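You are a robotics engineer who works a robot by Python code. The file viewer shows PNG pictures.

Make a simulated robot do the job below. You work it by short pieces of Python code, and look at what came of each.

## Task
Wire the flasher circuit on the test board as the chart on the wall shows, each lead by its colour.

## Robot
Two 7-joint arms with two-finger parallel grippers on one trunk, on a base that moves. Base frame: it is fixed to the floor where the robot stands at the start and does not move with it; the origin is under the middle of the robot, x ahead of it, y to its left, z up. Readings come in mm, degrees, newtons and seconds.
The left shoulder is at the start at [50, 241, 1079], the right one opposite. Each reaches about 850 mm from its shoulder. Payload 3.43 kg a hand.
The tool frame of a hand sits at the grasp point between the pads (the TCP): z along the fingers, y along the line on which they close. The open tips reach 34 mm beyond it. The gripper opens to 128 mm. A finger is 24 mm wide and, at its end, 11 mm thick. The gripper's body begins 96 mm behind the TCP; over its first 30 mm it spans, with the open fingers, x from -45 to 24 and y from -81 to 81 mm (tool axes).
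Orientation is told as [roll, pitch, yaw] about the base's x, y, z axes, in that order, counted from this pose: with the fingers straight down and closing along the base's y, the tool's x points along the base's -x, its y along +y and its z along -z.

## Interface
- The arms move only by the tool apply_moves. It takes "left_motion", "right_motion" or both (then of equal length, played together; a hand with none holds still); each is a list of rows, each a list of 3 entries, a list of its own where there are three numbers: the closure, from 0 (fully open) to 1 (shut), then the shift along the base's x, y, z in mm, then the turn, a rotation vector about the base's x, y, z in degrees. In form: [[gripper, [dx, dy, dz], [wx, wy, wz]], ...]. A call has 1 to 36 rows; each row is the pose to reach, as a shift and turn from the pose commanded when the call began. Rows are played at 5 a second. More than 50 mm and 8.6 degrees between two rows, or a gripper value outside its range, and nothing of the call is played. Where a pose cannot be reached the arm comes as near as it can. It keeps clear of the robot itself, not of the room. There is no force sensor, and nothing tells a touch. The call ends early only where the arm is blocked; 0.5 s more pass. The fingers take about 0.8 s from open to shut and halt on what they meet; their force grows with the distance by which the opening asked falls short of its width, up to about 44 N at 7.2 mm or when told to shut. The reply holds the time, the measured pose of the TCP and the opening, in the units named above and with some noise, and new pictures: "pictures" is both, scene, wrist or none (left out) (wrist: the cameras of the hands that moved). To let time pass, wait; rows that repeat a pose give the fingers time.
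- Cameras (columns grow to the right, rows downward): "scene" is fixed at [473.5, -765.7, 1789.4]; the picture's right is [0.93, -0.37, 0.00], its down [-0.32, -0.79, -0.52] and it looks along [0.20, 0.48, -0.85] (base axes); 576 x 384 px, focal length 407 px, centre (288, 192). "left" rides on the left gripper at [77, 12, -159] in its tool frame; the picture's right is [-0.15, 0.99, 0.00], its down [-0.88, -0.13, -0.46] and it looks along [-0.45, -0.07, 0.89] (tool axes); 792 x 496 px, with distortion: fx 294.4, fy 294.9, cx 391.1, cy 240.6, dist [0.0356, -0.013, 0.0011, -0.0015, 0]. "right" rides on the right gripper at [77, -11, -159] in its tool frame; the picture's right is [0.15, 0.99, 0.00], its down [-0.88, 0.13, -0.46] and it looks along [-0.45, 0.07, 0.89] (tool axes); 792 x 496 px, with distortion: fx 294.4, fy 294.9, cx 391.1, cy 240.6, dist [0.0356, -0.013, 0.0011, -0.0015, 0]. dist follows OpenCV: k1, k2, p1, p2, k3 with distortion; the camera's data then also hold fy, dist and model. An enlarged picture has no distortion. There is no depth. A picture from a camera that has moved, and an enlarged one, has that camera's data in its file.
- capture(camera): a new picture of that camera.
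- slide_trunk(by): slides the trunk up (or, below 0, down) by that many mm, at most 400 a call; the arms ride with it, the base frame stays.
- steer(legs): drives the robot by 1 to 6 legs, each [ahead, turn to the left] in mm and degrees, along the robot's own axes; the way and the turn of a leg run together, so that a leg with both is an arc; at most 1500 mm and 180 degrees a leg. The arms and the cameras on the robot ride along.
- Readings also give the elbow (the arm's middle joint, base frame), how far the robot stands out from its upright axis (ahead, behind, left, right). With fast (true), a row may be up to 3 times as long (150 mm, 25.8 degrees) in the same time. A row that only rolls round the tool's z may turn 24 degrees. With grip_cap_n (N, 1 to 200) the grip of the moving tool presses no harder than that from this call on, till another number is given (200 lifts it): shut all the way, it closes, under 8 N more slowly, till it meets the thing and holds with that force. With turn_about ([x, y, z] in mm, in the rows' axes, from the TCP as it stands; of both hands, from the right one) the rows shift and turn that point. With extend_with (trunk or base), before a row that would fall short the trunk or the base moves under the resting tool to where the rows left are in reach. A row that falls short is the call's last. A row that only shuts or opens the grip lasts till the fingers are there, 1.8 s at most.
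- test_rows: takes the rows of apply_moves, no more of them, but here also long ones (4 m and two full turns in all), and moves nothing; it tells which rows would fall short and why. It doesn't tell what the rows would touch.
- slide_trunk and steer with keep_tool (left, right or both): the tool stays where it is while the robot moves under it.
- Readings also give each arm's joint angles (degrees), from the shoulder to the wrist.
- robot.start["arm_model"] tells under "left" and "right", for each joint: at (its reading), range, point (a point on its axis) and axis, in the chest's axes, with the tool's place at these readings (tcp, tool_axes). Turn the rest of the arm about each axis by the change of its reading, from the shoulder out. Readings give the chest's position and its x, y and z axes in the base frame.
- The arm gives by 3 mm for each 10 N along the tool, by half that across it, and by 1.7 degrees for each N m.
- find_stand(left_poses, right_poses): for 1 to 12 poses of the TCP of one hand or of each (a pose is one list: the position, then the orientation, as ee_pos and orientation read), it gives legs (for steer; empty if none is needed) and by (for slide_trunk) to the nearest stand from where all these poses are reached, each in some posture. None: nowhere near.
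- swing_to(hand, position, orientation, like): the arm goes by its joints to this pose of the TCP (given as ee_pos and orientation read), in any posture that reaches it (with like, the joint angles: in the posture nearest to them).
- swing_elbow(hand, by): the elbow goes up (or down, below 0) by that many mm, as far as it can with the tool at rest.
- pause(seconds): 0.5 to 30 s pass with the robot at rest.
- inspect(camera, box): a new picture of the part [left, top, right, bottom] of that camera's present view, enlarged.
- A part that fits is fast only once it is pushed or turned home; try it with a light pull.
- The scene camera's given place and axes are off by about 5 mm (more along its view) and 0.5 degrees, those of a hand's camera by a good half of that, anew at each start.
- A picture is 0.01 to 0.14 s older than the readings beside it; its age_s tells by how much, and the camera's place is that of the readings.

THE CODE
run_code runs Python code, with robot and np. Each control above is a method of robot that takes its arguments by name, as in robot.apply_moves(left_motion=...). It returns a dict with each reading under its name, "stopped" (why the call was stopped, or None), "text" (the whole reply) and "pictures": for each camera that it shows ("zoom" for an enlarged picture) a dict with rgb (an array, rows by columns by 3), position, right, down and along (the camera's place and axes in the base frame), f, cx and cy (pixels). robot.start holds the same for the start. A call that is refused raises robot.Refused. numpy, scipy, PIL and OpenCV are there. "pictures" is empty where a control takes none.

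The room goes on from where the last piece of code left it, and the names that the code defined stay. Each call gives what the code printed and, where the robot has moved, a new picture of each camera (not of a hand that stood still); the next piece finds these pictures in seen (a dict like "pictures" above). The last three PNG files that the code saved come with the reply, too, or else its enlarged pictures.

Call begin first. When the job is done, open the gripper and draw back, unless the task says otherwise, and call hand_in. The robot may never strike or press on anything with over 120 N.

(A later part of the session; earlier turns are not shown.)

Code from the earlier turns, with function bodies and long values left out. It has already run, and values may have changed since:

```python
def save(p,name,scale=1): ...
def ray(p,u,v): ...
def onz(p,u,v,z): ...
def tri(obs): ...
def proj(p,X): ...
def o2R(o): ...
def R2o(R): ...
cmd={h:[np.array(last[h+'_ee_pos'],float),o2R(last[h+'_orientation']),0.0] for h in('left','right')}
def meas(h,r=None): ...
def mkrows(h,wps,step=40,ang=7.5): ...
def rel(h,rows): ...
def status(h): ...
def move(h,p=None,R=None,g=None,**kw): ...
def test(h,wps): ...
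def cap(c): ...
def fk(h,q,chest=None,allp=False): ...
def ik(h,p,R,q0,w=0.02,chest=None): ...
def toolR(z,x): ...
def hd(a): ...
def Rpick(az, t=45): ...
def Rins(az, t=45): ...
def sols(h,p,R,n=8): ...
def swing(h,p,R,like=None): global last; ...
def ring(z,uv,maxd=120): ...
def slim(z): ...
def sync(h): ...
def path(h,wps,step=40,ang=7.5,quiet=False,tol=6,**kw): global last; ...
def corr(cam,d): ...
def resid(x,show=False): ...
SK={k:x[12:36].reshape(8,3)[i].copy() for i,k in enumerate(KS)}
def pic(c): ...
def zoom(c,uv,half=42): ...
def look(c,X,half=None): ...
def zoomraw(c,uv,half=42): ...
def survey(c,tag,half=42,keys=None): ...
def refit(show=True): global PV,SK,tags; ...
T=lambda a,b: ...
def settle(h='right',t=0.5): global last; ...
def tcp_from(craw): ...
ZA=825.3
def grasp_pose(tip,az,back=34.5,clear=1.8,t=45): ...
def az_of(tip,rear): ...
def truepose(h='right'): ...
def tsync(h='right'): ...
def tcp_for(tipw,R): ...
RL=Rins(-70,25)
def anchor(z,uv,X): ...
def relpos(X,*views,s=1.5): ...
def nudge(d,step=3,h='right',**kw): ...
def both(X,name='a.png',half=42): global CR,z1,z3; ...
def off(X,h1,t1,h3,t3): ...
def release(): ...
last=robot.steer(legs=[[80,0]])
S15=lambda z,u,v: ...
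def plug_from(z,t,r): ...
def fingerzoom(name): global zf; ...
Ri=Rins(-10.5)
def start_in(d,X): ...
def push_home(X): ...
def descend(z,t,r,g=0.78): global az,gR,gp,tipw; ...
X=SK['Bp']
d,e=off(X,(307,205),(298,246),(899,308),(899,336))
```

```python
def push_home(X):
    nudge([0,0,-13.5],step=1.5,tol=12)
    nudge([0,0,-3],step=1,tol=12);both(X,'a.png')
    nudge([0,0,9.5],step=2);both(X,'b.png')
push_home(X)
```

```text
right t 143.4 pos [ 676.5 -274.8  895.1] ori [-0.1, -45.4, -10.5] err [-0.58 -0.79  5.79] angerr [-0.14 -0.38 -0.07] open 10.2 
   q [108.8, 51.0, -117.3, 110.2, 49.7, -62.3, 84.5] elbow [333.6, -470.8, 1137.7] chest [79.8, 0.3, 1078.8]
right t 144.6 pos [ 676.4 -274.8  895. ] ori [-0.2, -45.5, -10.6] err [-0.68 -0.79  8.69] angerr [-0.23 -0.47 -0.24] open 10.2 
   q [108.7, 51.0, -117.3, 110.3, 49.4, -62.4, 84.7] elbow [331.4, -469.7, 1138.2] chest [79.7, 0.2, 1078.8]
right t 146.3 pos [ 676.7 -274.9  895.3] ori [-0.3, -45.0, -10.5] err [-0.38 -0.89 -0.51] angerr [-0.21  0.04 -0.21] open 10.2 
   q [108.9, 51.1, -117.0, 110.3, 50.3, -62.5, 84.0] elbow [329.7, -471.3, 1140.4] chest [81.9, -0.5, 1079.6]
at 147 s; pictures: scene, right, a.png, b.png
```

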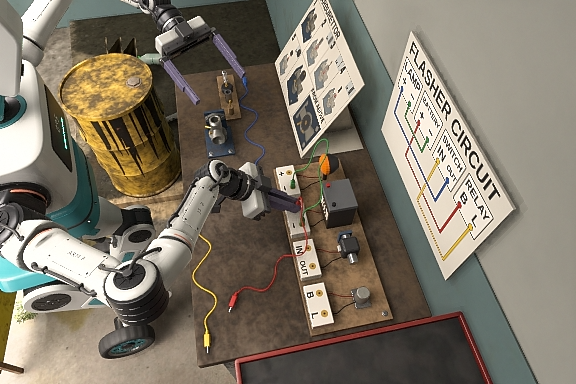

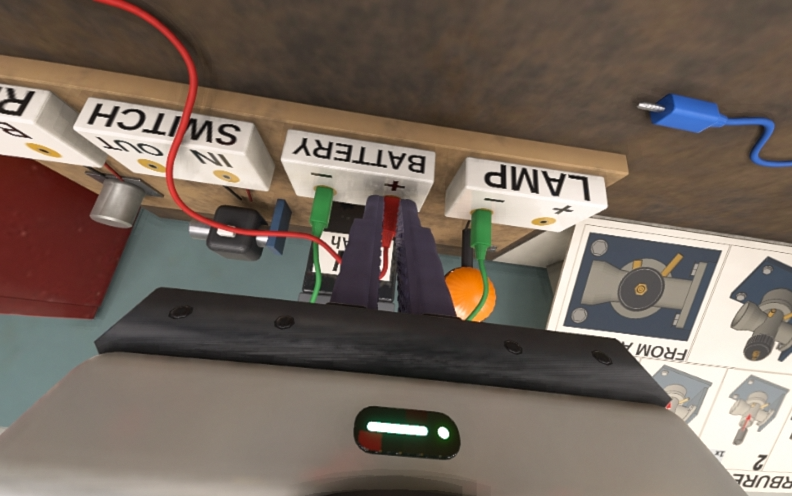

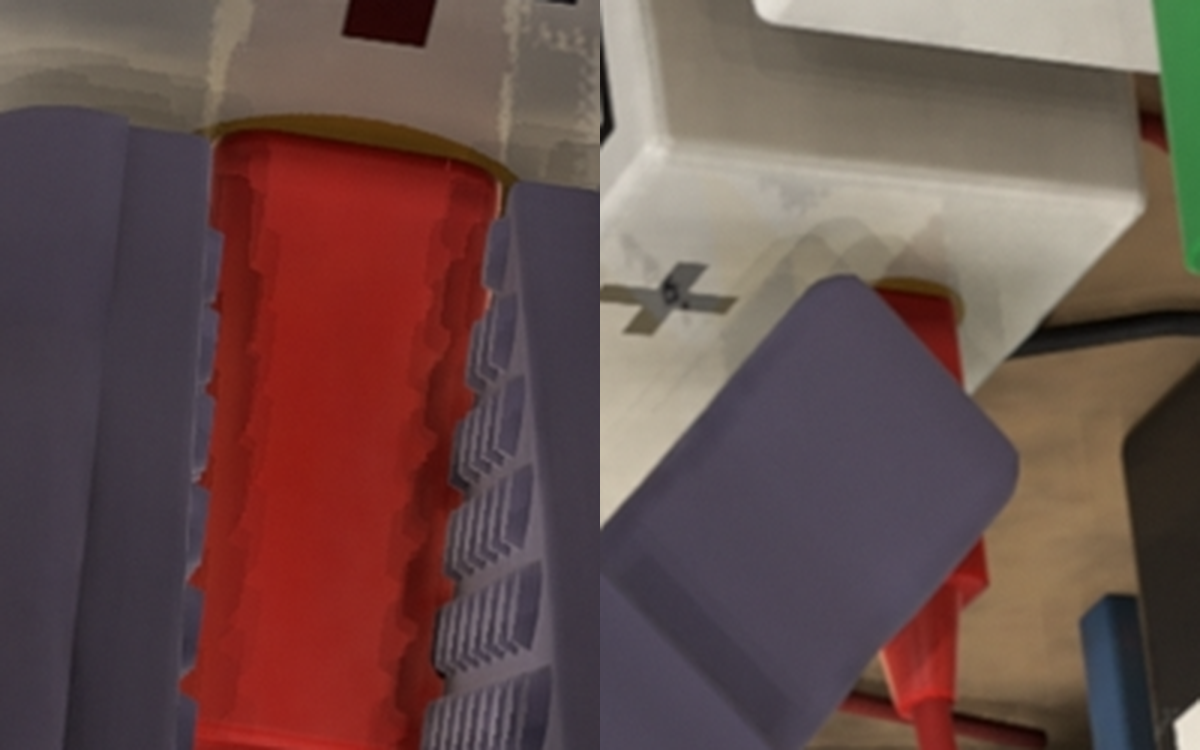

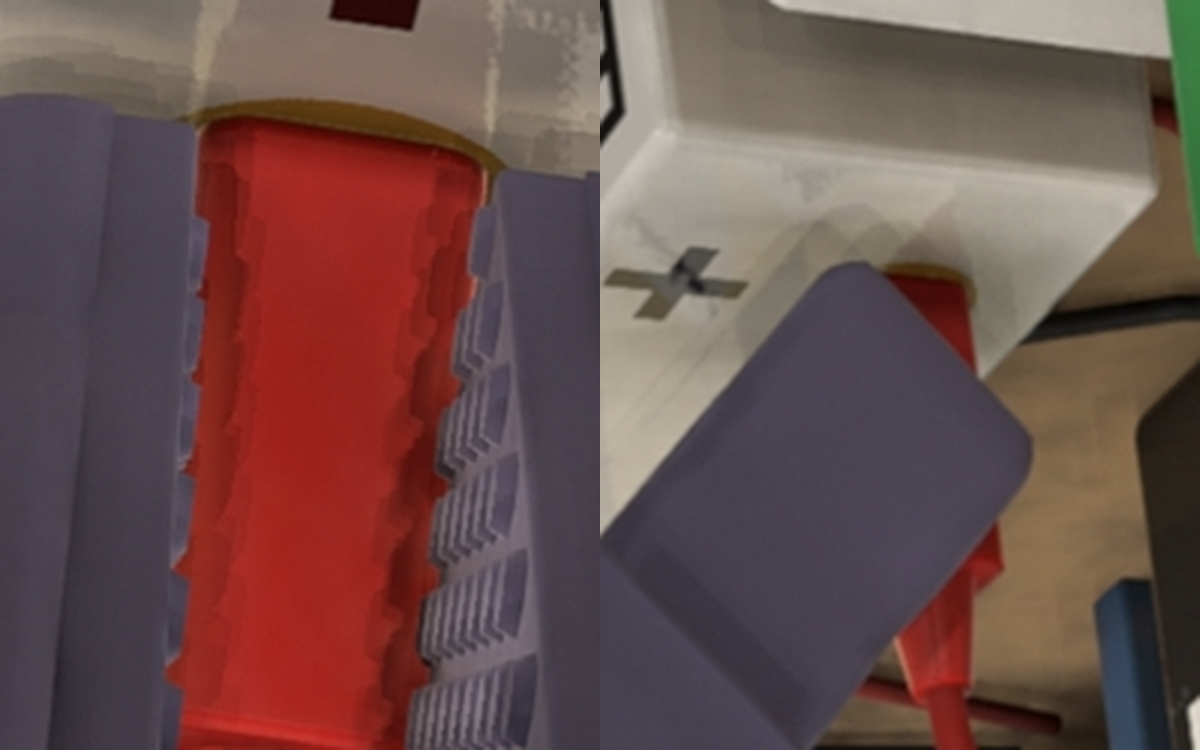

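```python
nudge([0,0,-1.5]);release()
move('right',[560,-270,1020],Rins(-5,70));settle()
g=onz(pic('scene'),233,299,ZA)
z2=look('scene',g,24);save(z2,'a.png',2)
zs=look('right',g,50);save(zs,'b.png',1.5)
```

```text
right t 147.2 pos [ 676.7 -274.9  895.3] ori [-0.1, -45.0, -10.6] err [-0.38 -0.89  0.99] angerr [-0.07  0.01 -0.17] open 10.2 
   q [108.9, 51.1, -117.0, 110.2, 50.4, -62.5, 83.9] elbow [329.7, -471.3, 1140.4] chest [81.7, -0.5, 1079.8]
right t 150.6 pos [ 627.4 -265.7  945.6] ori [-0.1, -45.0, -10.6] err [-1.01 -0.71  1.79] angerr [-0.07  0.01 -0.17] open 30.1 
   q [115.8, 55.5, -114.2, 121.2, 55.5, -71.0, 84.1] elbow [306.8, -488.1, 1160.1] chest [82.2, 0.2, 1082.2]
right t 153.0 pos [ 559.1 -269.2 1019.4] ori [0.3, -20.1, -5.0] err [-0.9  0.8 -0.6] angerr [ 0.27 -0.12  0.1 ] open 30.1 
   q [127.9, 55.8, -106.3, 109.4, 98.1, -86.6, 56.5] elbow [284.2, -485.9, 1192.1] chest [81.1, -1.1, 1080.1]
at 154 s; pictures: scene, right, a.png, b.png
```

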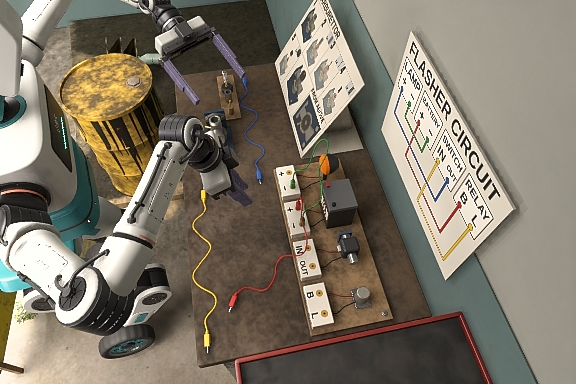

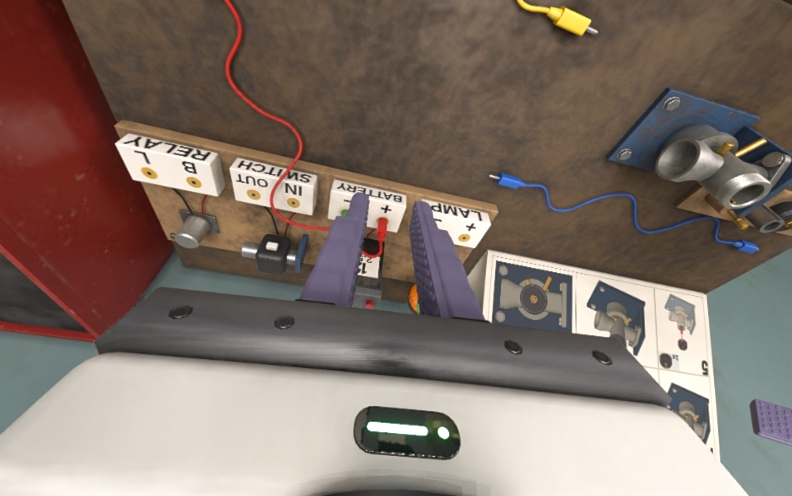

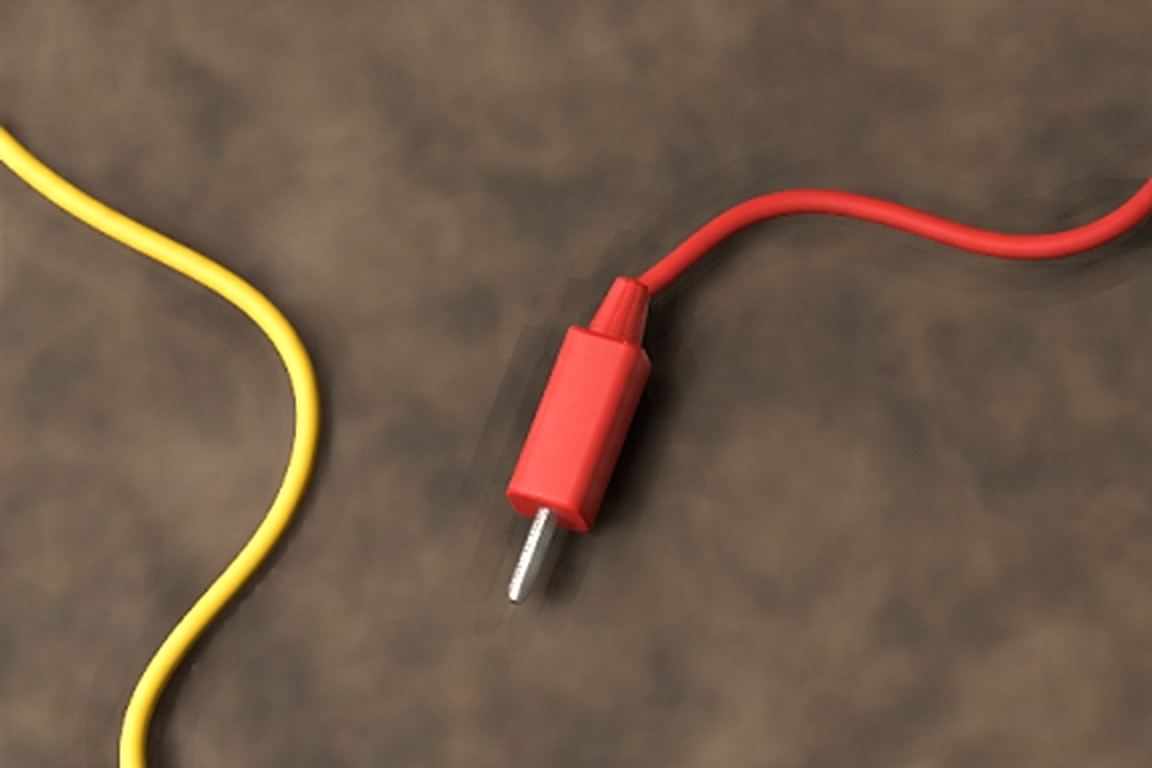

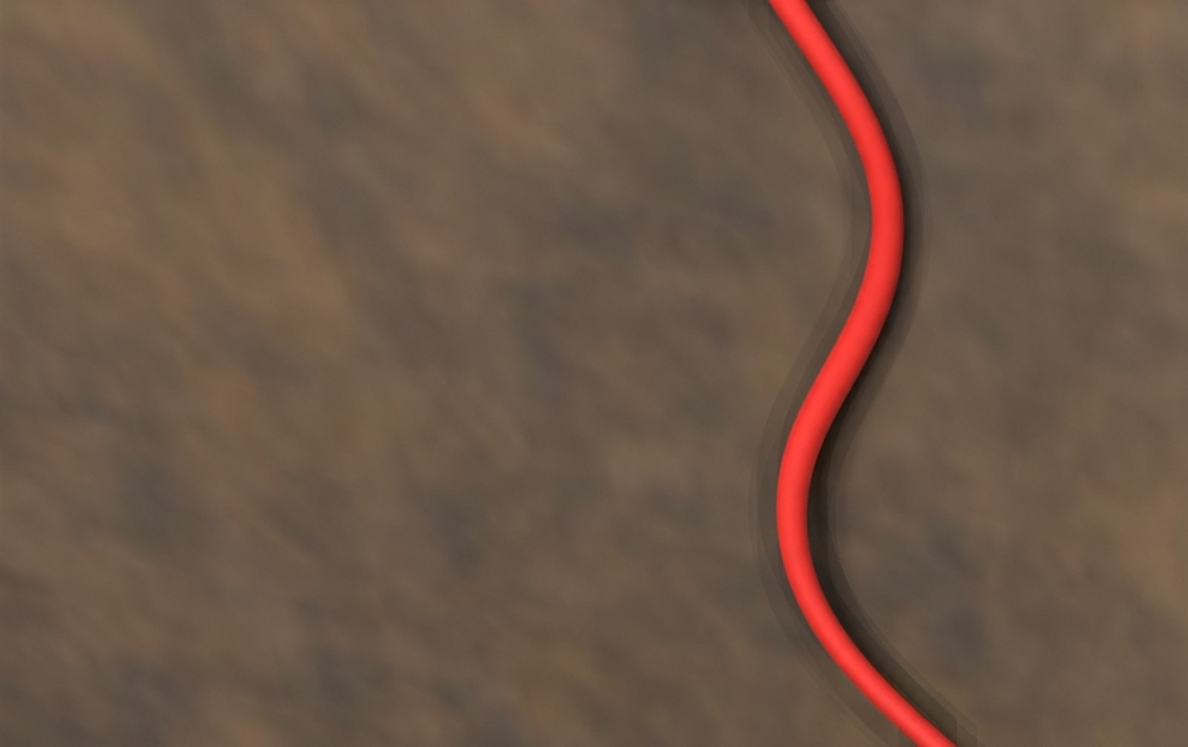

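```python
t_=onz(z2,514/2,600/2,ZA+1.5);r_=onz(z2,634/2,285/2,ZA+1.5);az=az_of(t_,r_);print(t_,az,np.linalg.norm(t_-r_))
for t in(45,38,30):
    gp,gR=grasp_pose(t_,az,t=t)
    for dz in(0,120):
        ch=np.array(last['chest position'])+[0,0,dz]
        for hz in(0,60):
            q,e,m=ik('right',gp+[0,0,hz],gR,[100,30,-115,70,75,-105,-40],chest=ch);print(t,dz,hz,q.round(),round(e,1),round(m))
    test('right',[([510,-370,980],Rins(30,90),None),(gp+[0,0,60],gR,None),(gp,gR,None)])
```

```text
[ 450.72 -462.4   826.8 ] -129.07685794880567 49.434415935679986
45 0 0 [ 108.   44. -129.   89.   95. -109.  -13.] 0.0 6
45 0 60 [ 118.   43. -133.   90.  100. -113.  -16.] 0.0 2
45 120 0 [  86.   42. -119.   80.   84. -103.  -11.] 0.0 12
45 120 60 [  97.   43. -124.   85.   89. -106.  -12.] 0.0 9
every row is in reach
38 0 0 [ 109.   50. -124.   93.   93. -107.  -14.] 0.0 8
38 0 60 [ 119.   49. -128.   94.   98. -111.  -16.] 0.0 4
38 120 0 [  87.   48. -115.   86.   81. -100.  -12.] 0.0 15
38 120 60 [  98.   50. -119.   91.   87. -104.  -12.] 0.0 11
every row is in reach
30 0 0 [ 108.   58. -118.   98.   90. -106.  -15.] 0.0 9
30 0 60 [ 119.   57. -122.   97.   96. -110.  -17.] 0.0 5
30 120 0 [  85.   56. -108.   92.   79.  -97.  -13.] 0.0 18
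30 120 60 [  96.   58. -113.   96.   85. -101.  -14.] 0.0 14
every row is in reach
at 154 s; pictures: scene
```

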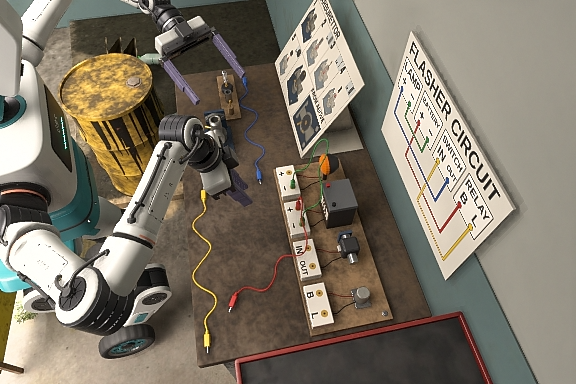

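```python
last=robot.slide_trunk(by=80,keep_tool='both');print(last['stopped']);sync('left');sync('right');print(tsync())
gp,gR=grasp_pose(t_,az)
wp=[([510,-360,980],Rins(30,90),0.76),(gp+[0,0,55],gR,0.76)]
test('right',wp+[(gp,gR,None)])
path('right',wp,step=30,ang=7);settle()
g=t_-hd(az)*25
z1=look('right',g);save(z1,'a.png',1.5)
z2=look('scene',g,24);save(z2,'b.png',2)
```

```text
None
[-0.14  1.55  1.13]
every row is in reach
right t 159.1 pos [ 483.8 -425.2  909.6] ori [0.0, 45.0, 51.1] err [ 1.13 -1.35  1.27] angerr [-0.    0.    0.18] open 30.1 
   q [104.7, 43.2, -128.3, 87.4, 93.3, -107.0, -12.7] elbow [363.2, -442.0, 1204.4] chest [81.0, -1.0, 1159.6]
at 160 s; pictures: scene, right, a.png, b.png
```

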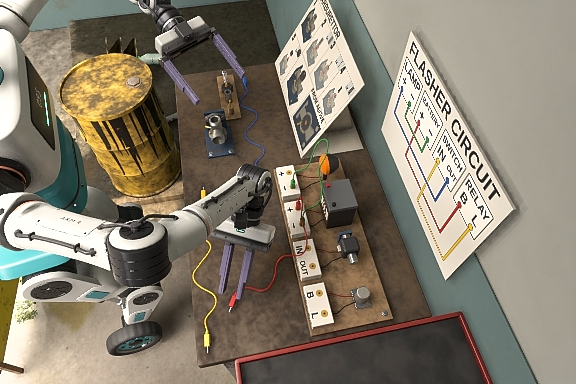

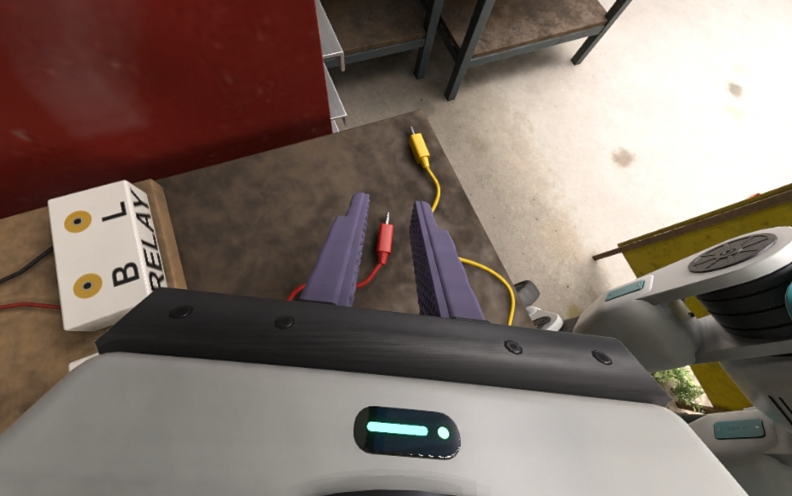

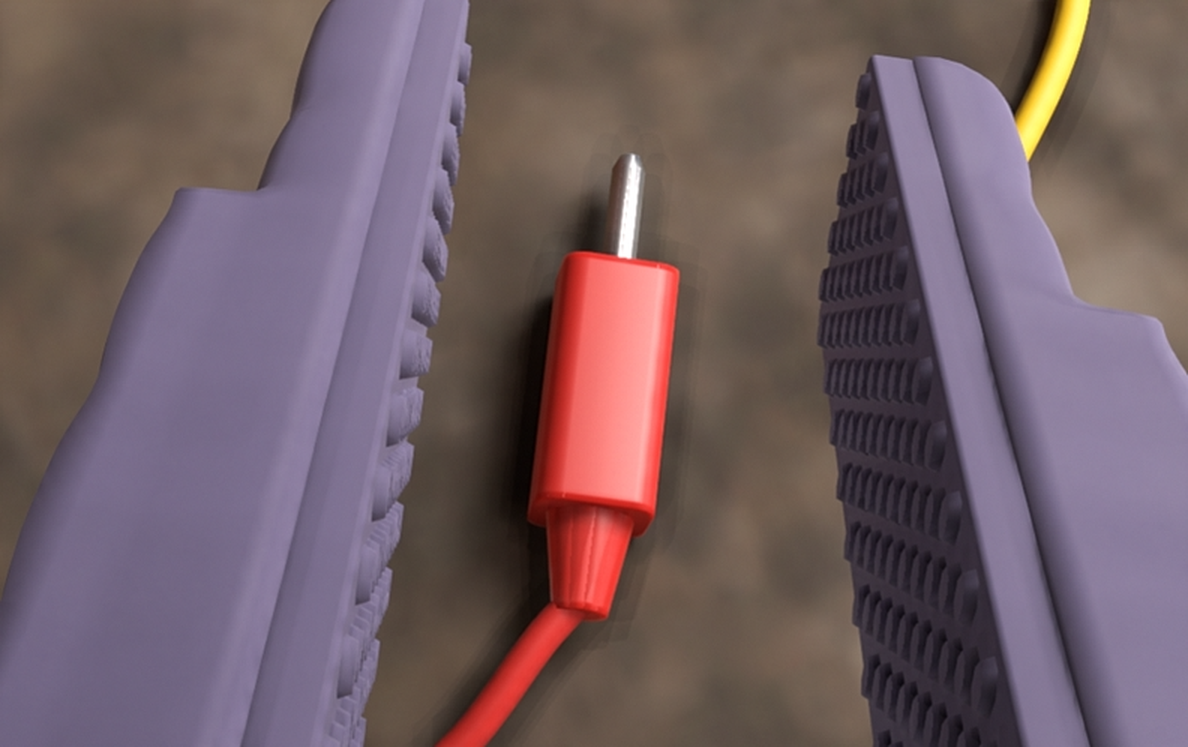

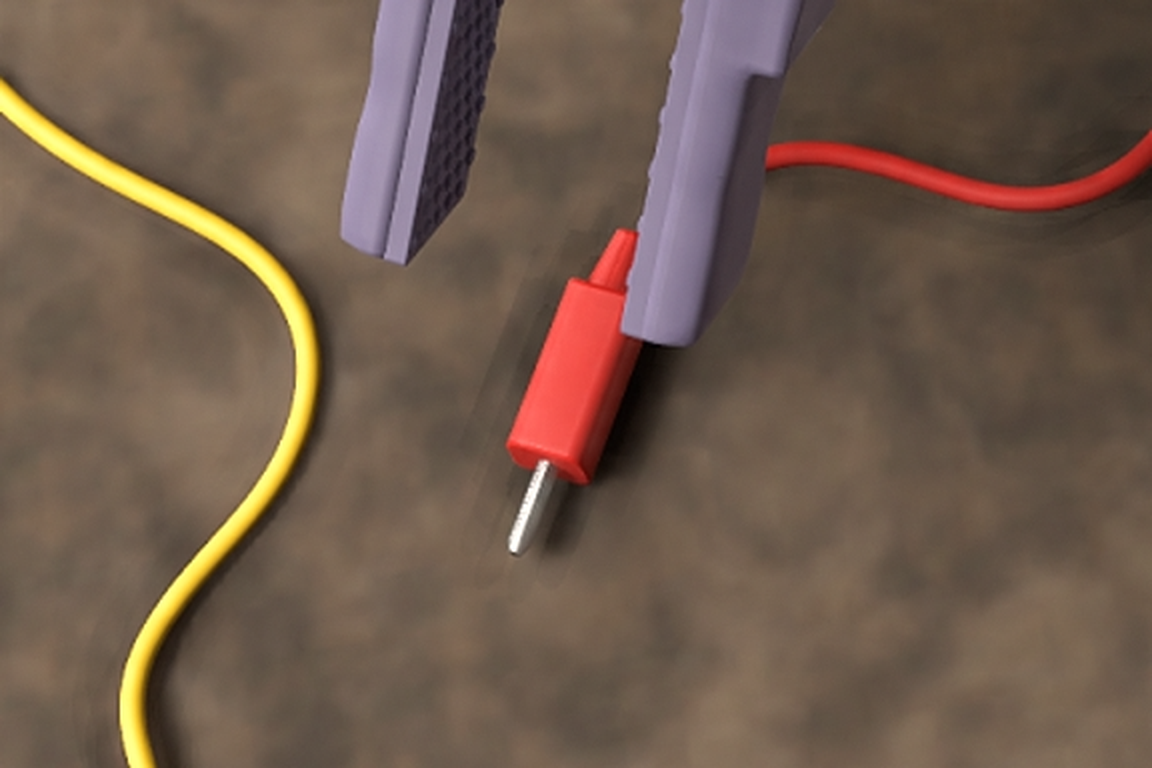

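```python
print(tri([S15(z1,629,154),(z2,515/2,552/2)]))
descend(z1,(629,154),(580,608))
```

```text
(array([ 450.38, -461.78,  825.35]), array([0.49, 0.49]))
tip [ 449.91 -461.62  825.3 ] len 49.4148731785483 az -128.6545518302199
[0.57 0.83 0.23] [0.33 0.45 0.79]
right t 163.0 pos [ 481.2 -425.1  851.3] ori [0.1, 45.2, 51.4] err [-0.03 -1.81 -0.44] angerr [-0.11  0.18 -0.02] open 28.2 
   q [98.2, 40.8, -130.1, 83.9, 91.6, -100.7, -11.9] elbow [377.6, -431.9, 1181.8] chest [79.9, -0.8, 1159.0]
[ 0.12 -1.58 -0.29]
at 163 s; pictures: scene, right, a.png
```

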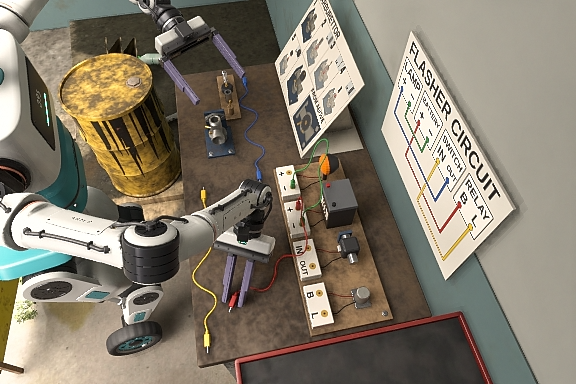

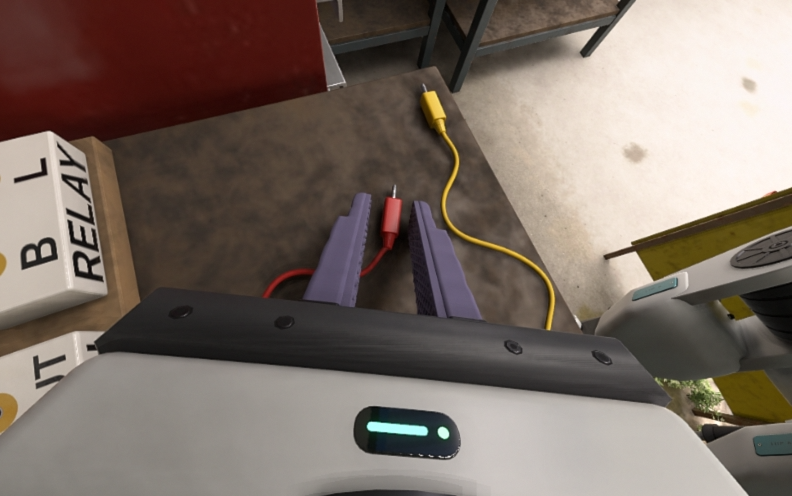

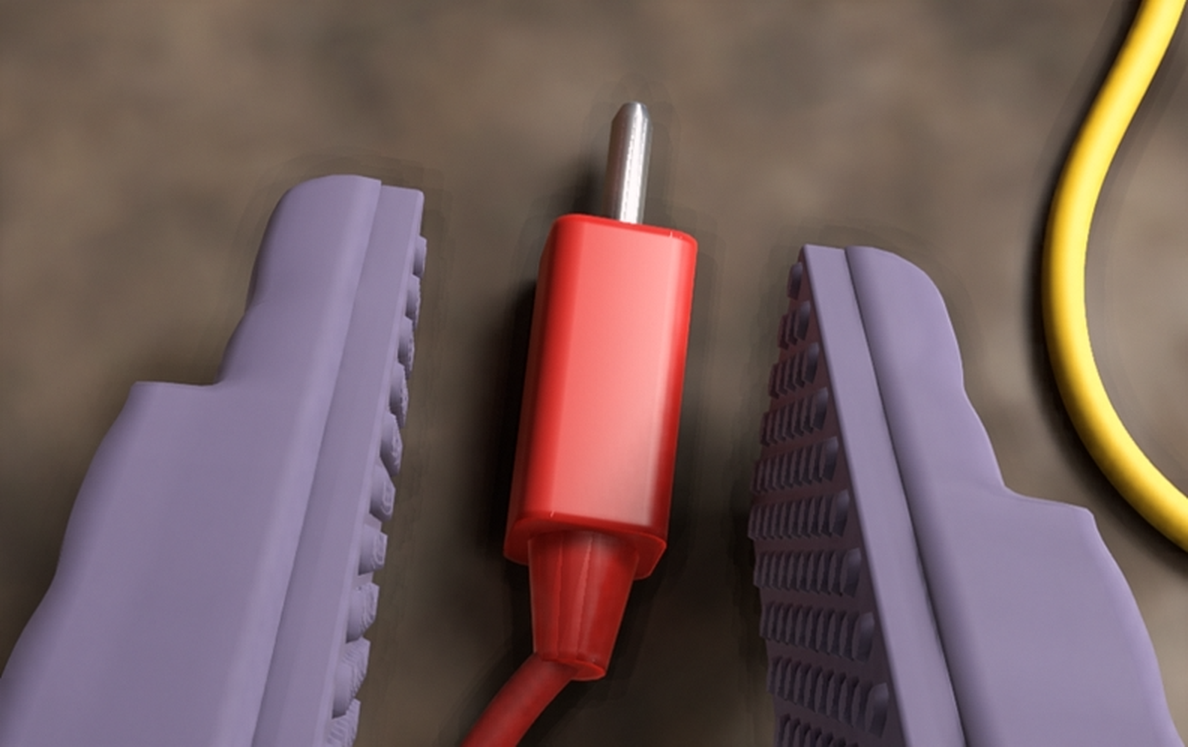

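```python
nudge(-hd(az)*1.2+cmd['right'][1][:,1]*0.7,quiet=True)
move('right',g=1.0);settle();fingerzoom('a.png');gp=cmd['right'][0].copy()
RiB=Rins(-18);X=SK['B']
wp=[(gp+[5,0,50],gR,1),([530,-450,950],Rins(25,85),1),(tcp_for(X+[-60,10,45],RiB),RiB,1)]
test('right',wp+[(tcp_for(X+[0,0,-20],RiB),RiB,1)])
path('right',wp,step=25,ang=6)
save(zoom('scene',(290,255),70),'b.png',2)
```

```text
right t 165.1 pos [ 481.6 -424.7  853.5] ori [0.1, 45.1, 51.4] err [ 0.16 -2.79  1.76] angerr [-0.03  0.12 -0.02] open 10.3 
   q [98.3, 40.9, -130.0, 84.2, 91.6, -100.7, -11.7] elbow [374.2, -429.8, 1182.7] chest [80.0, -0.9, 1159.0]
every row is in reach
right t 170.7 pos [ 574.6 -492.5  954.9] ori [0.0, -45.0, -17.7] err [ 0.48 -1.95  0.53] angerr [0.  0.  0.3] open 10.3 
   q [108.1, 92.4, -115.3, 117.6, 49.0, -54.1, 57.4] elbow [136.1, -552.3, 1156.1] chest [80.8, -0.5, 1160.8]
at 171 s; pictures: scene, right, a.png, b.png
```

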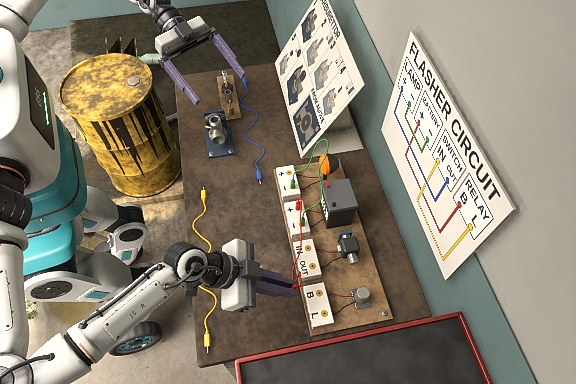

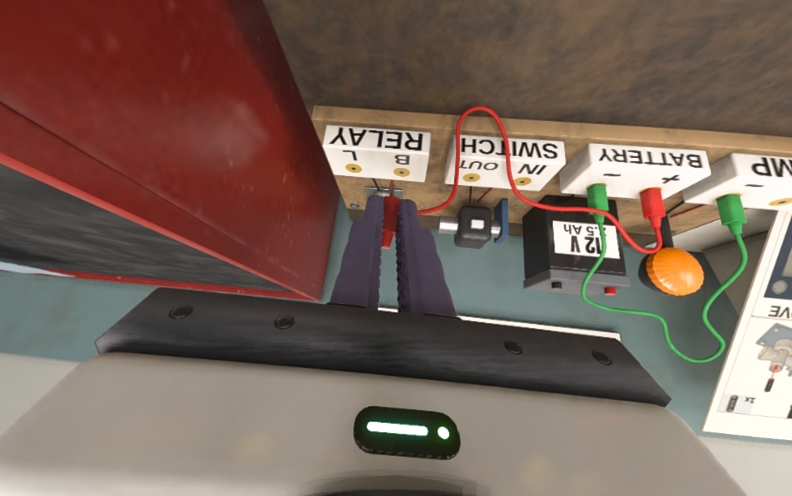

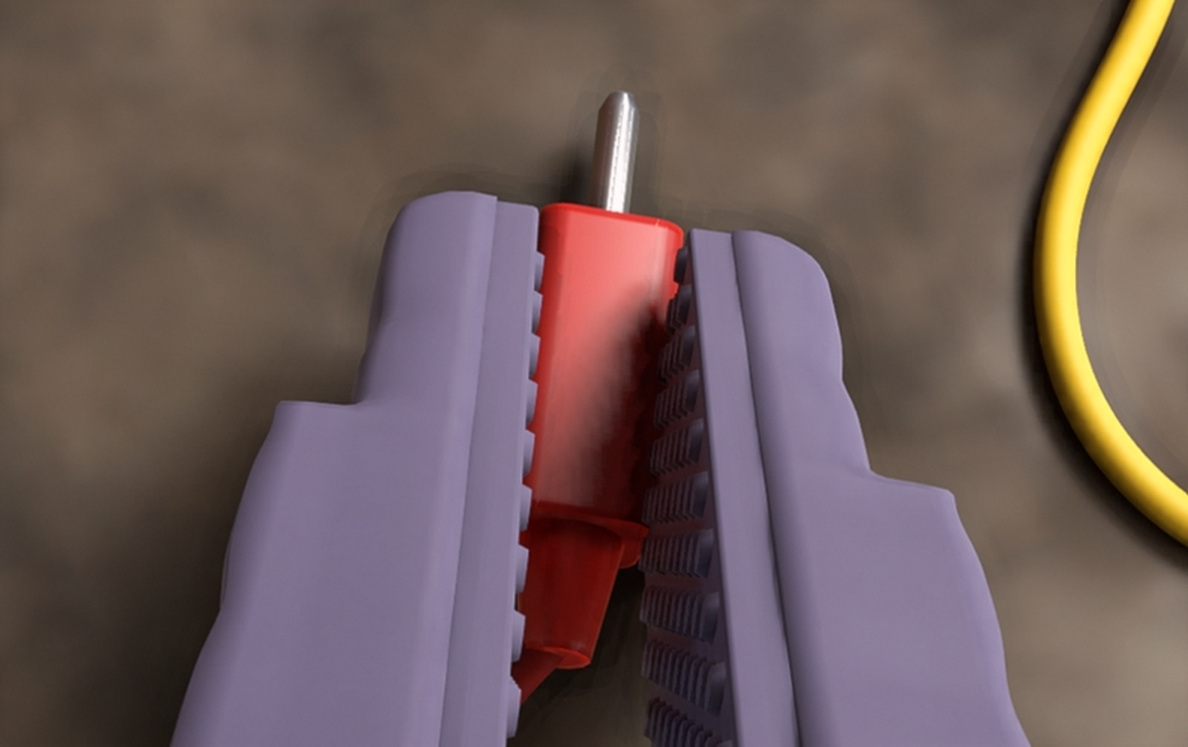

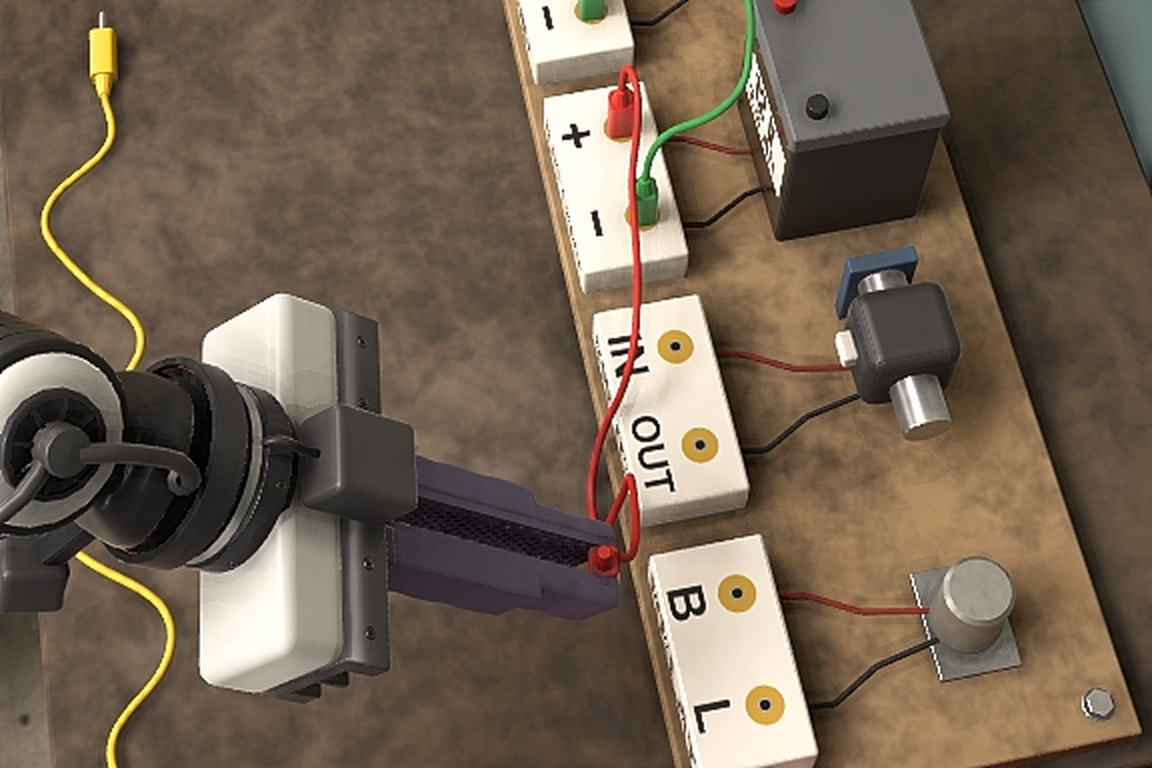

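```python
path('right',[(tcp_for(X+[-55,10,12],RiB),RiB,1),(tcp_for(X+[0,0,12],RiB),RiB,1)],step=12);settle()
move('left',[590,-100,1090],Rins(-72,25),tol=12);settle('left')
both(X)
save(zoom('scene',(300,250),60),'b.png',2)
```

```text
right t 172.7 pos [ 636.1 -501.8  923.8] ori [-0.2, -45.0, -18.1] err [ 1.98 -1.25  2.43] angerr [-0.13  0.04 -0.24] open 10.3 
   q [101.9, 80.0, -116.5, 102.9, 48.4, -45.7, 61.9] elbow [202.3, -542.0, 1165.7] chest [80.9, -0.5, 1160.8]
left t 174.4 pos [ 588.9  -99.8 1088.7] ori [-0.3, -65.1, -71.7] err [-1.1  0.2 -1.3] angerr [-0.13  0.09  0.03] open 127.8 
   q [113.0, 26.5, -114.0, 101.4, -48.7, 9.5, 155.6] elbow [394.9, 362.1, 1267.4] chest [81.6, -0.7, 1162.0]
at 175 s; pictures: scene, right, left, a.png, b.png
```

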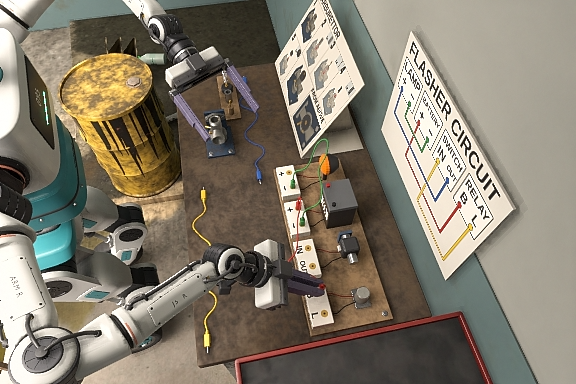

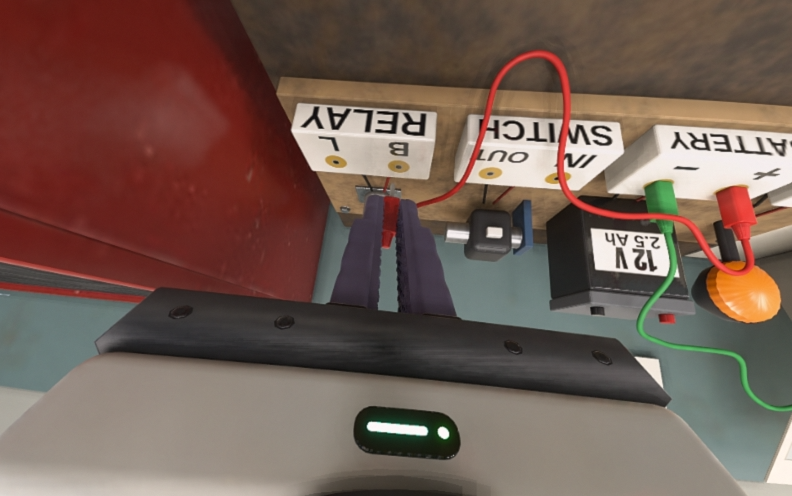

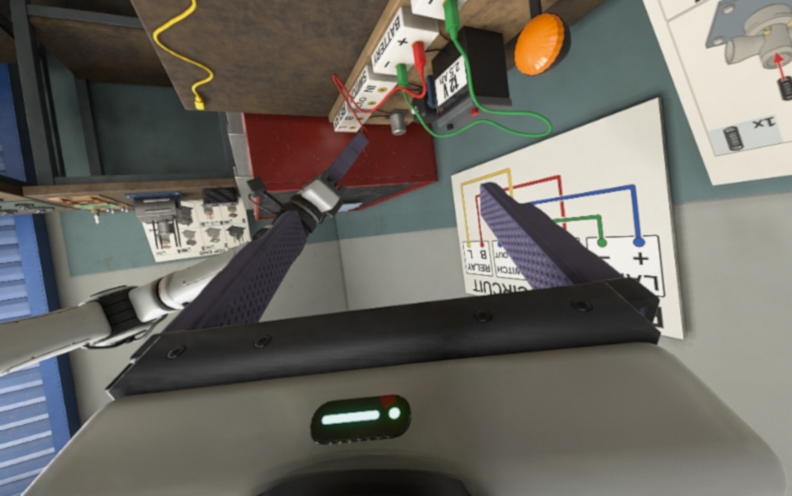

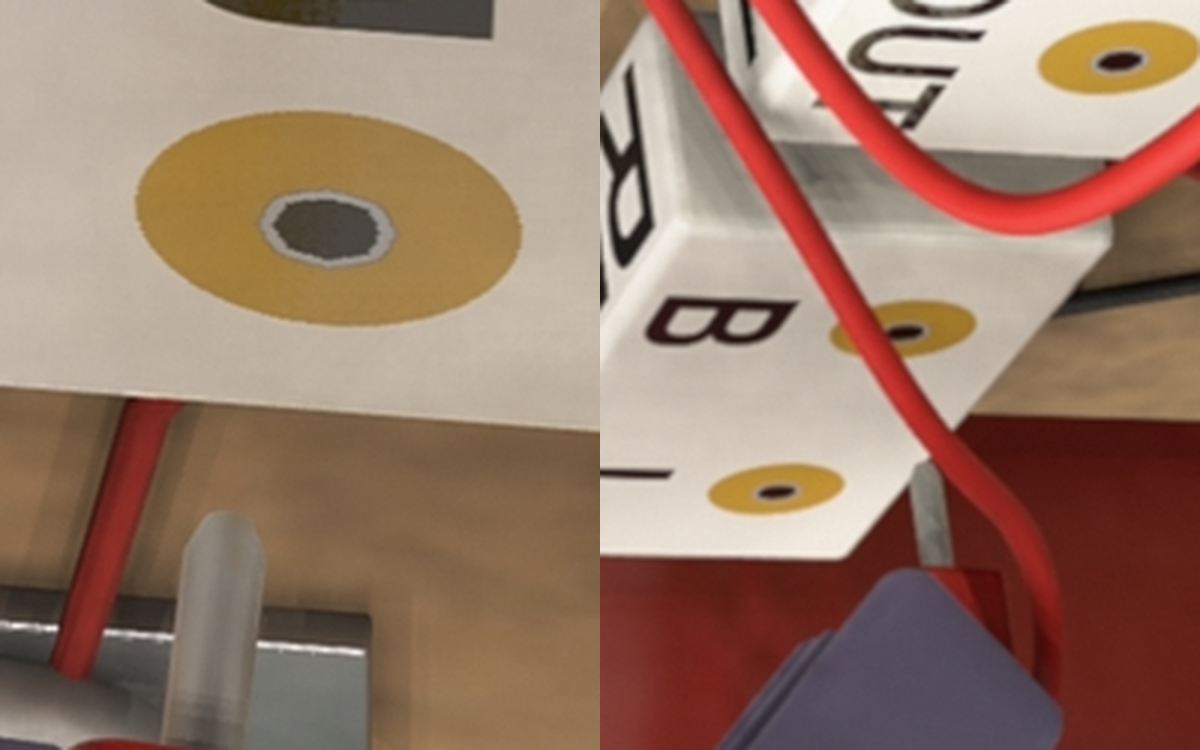

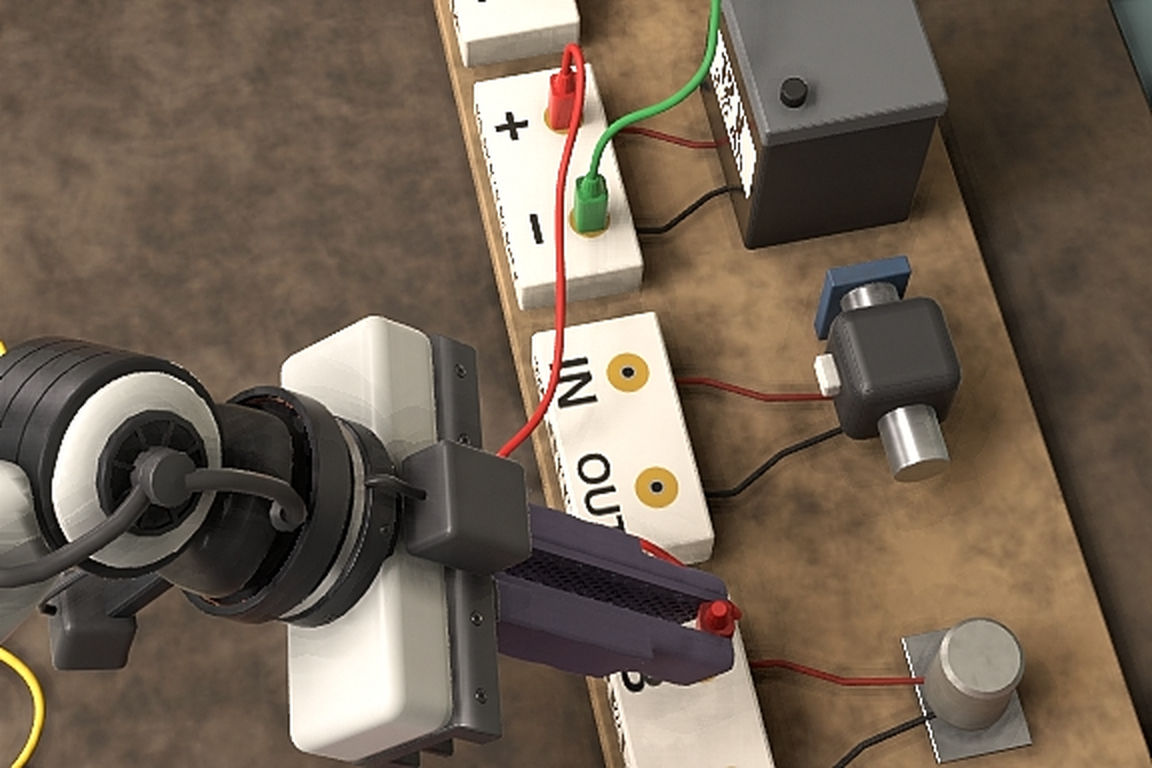

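```python
d,e=off(X,(327,229),(225,518),(905,331),(924,464));print(d,e)
nudge([-d[0],-d[1],3-d[2]]);both(X)
```

```text
[ 0.75 -3.21 13.47] [0.04 0.04]
right t 175.9 pos [ 634.1 -499.6  911.9] ori [-0.1, -45.0, -18.2] err [ 0.73 -2.26  1.  ] angerr [-0.07  0.02 -0.27] open 10.3 
   q [100.1, 79.5, -116.9, 103.2, 45.9, -44.8, 64.8] elbow [203.8, -542.2, 1166.6] chest [81.8, -1.0, 1162.0]
at 176 s; pictures: scene, right, a.png
```

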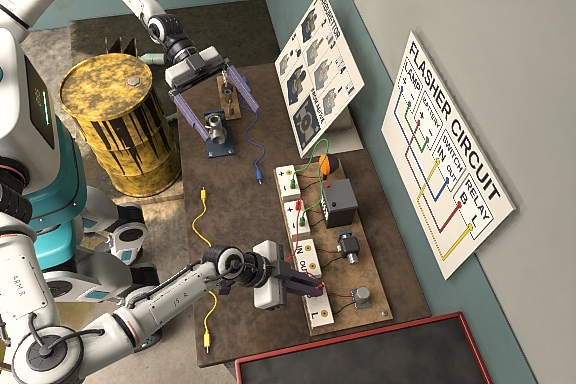

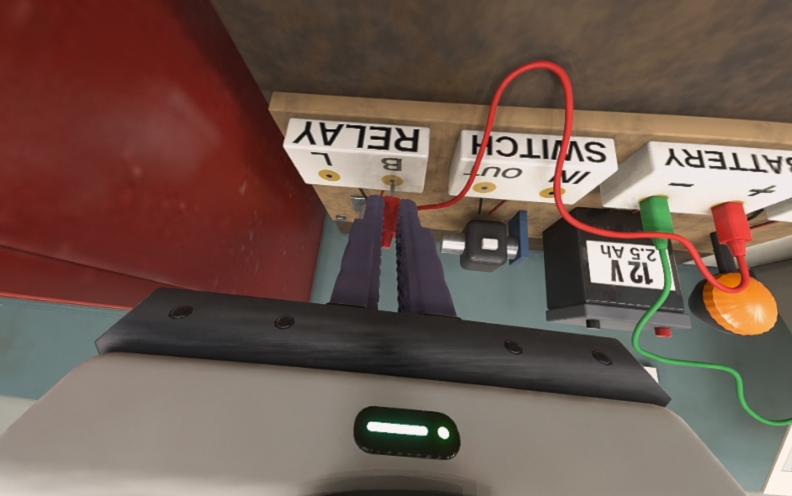

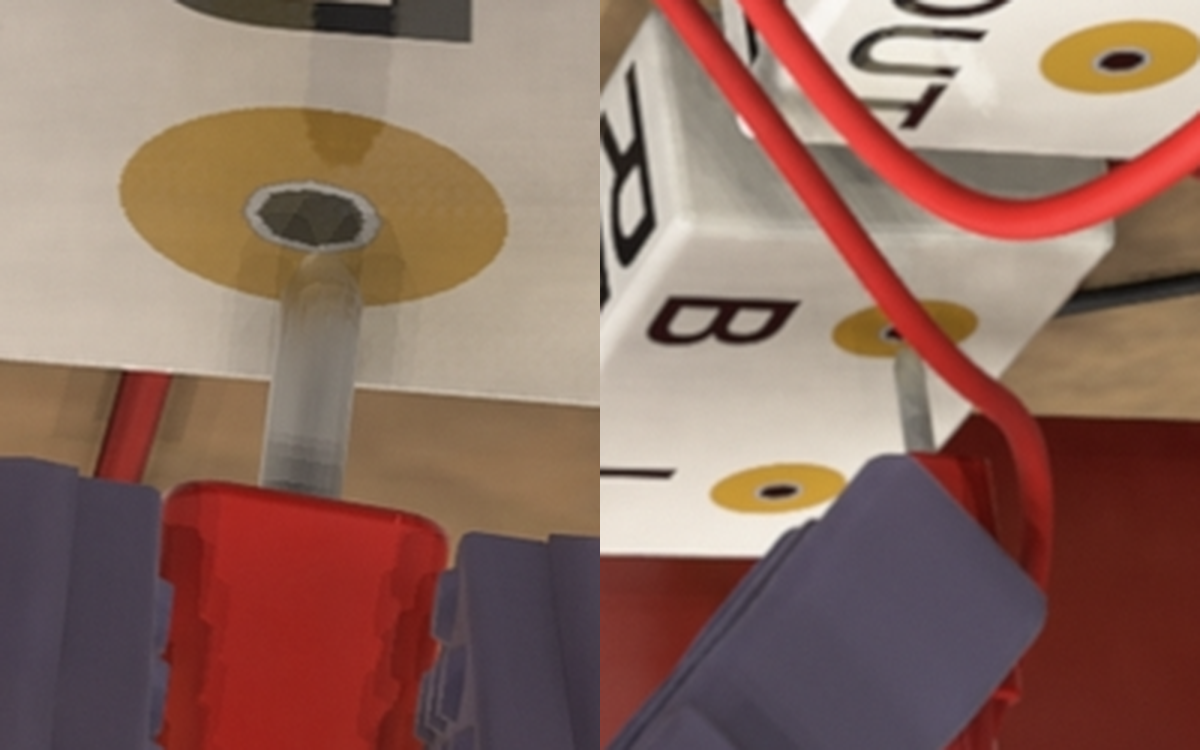

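```python
d,e=off(X,(312,217),(324,260),(906,331),(907,348));print(d,e)
z0=start_in(d,X)
```

```text
[-0.3   0.83  2.21] [0.03 0.03]
right t 179.0 pos [ 634.8 -500.   904.5] ori [-0.2, -45.3, -17.9] err [ 1.13 -1.84  1.51] angerr [-0.23 -0.24 -0.04] open 10.3 
   q [98.3, 78.9, -117.4, 102.4, 43.4, -43.1, 67.2] elbow [206.8, -540.7, 1169.9] chest [80.7, 1.6, 1167.4]
at 179 s; pictures: scene, right, a.png
```

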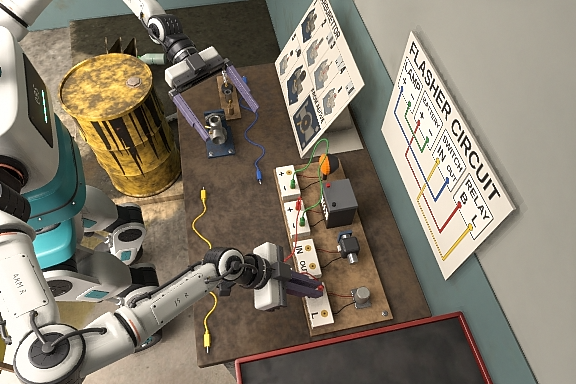

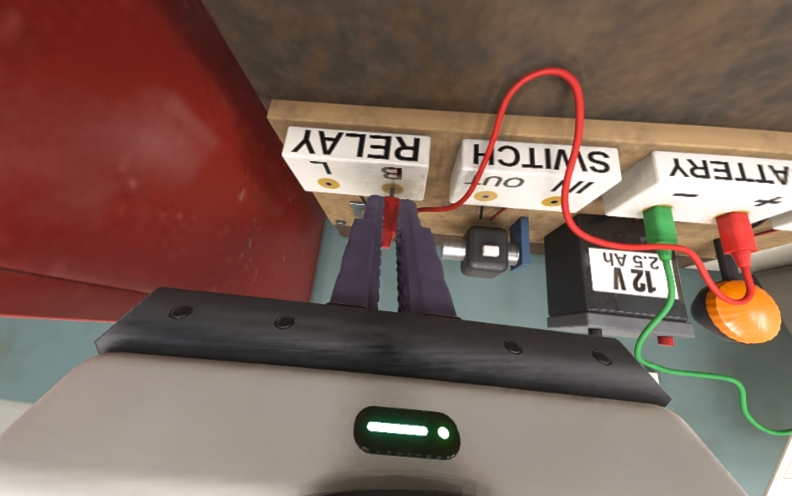

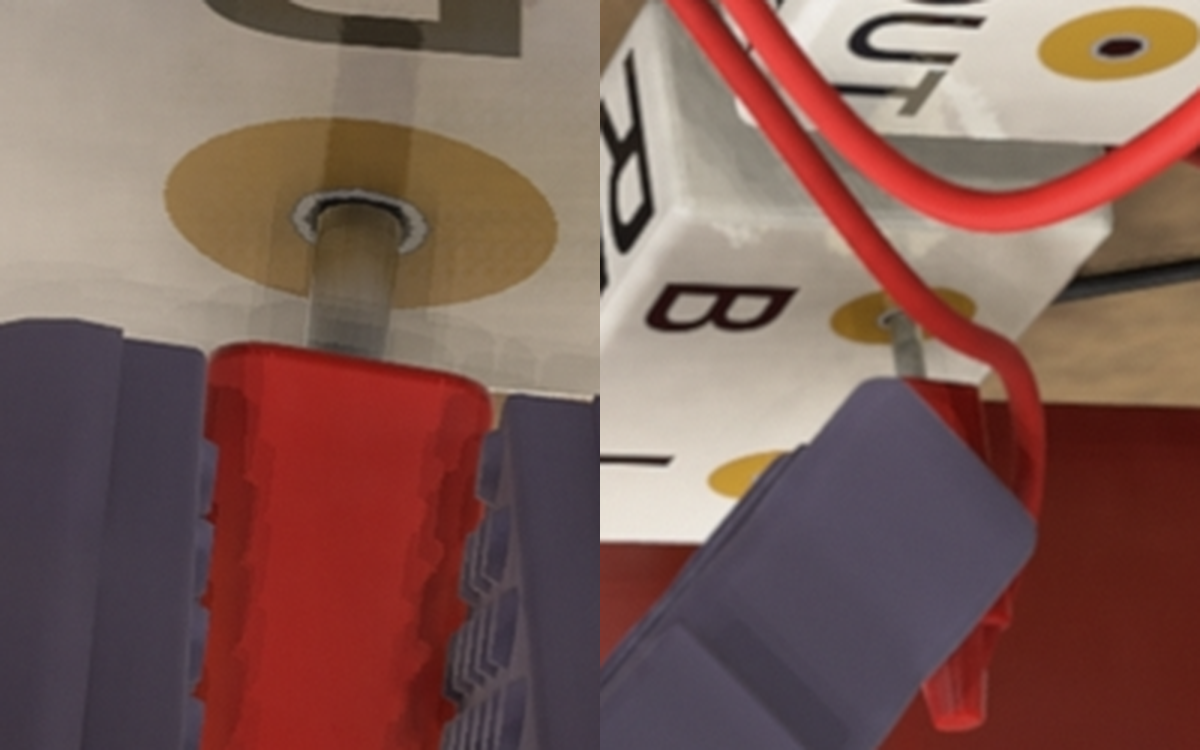

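```python
nudge([0,0,-13],step=1.5,tol=12)
nudge([0,0,-3],step=1,tol=12)
nudge([0,0,9.5],step=2);both(X,'a.png')
nudge([0,0,-1.5]);release()
save(look('right',X+[0,10,25],55),'b.png',1.5)
save(look('left',X+[0,0,20],42),'c.png',1.5)
```

```text
right t 181.6 pos [ 635.  -498.8  894.8] ori [-0.3, -45.7, -17.9] err [ 1.33 -0.64  4.81] angerr [-0.42 -0.6  -0.11] open 10.3 
   q [96.6, 78.4, -117.5, 101.9, 41.0, -42.0, 69.6] elbow [213.5, -539.9, 1166.7] chest [79.9, 0.8, 1167.5]
right t 182.9 pos [ 634.9 -498.7  894.7] ori [-0.3, -45.8, -18.0] err [ 1.23 -0.54  7.71] angerr [-0.45 -0.7  -0.21] open 10.3 
   q [96.3, 78.4, -117.4, 101.9, 40.5, -41.9, 70.0] elbow [213.5, -539.9, 1166.7] chest [79.4, 1.1, 1167.7]
right t 184.7 pos [ 635.4 -499.   895.2] ori [-0.2, -44.9, -18.0] err [ 1.73 -0.84 -1.29] angerr [-0.1   0.14 -0.14] open 10.3 
   q [96.8, 78.5, -117.1, 101.8, 42.6, -42.4, 68.0] elbow [213.5, -539.9, 1166.7] chest [82.1, -1.3, 1166.9]
right t 185.8 pos [ 635.6 -499.3  895.2] ori [-0.1, -45.0, -18.2] err [ 1.93 -1.14  0.21] angerr [-0.07  0.02 -0.27] open 10.3 
   q [96.7, 78.4, -117.1, 101.7, 42.8, -42.3, 68.0] elbow [211.1, -539.3, 1169.2] chest [81.6, -1.1, 1167.1]
right t 189.1 pos [ 588.4 -484.3  946.6] ori [-0.1, -45.0, -18.1] err [ 1.81 -1.43  2.11] angerr [-0.07  0.02 -0.17] open 30.3 
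   q [101.6, 88.6, -112.1, 115.8, 46.2, -52.9, 62.4] elbow [158.3, -549.5, 1163.9] chest [81.8, -1.1, 1167.0]
at 190 s; pictures: scene, right, a.png, b.png, c.png
```

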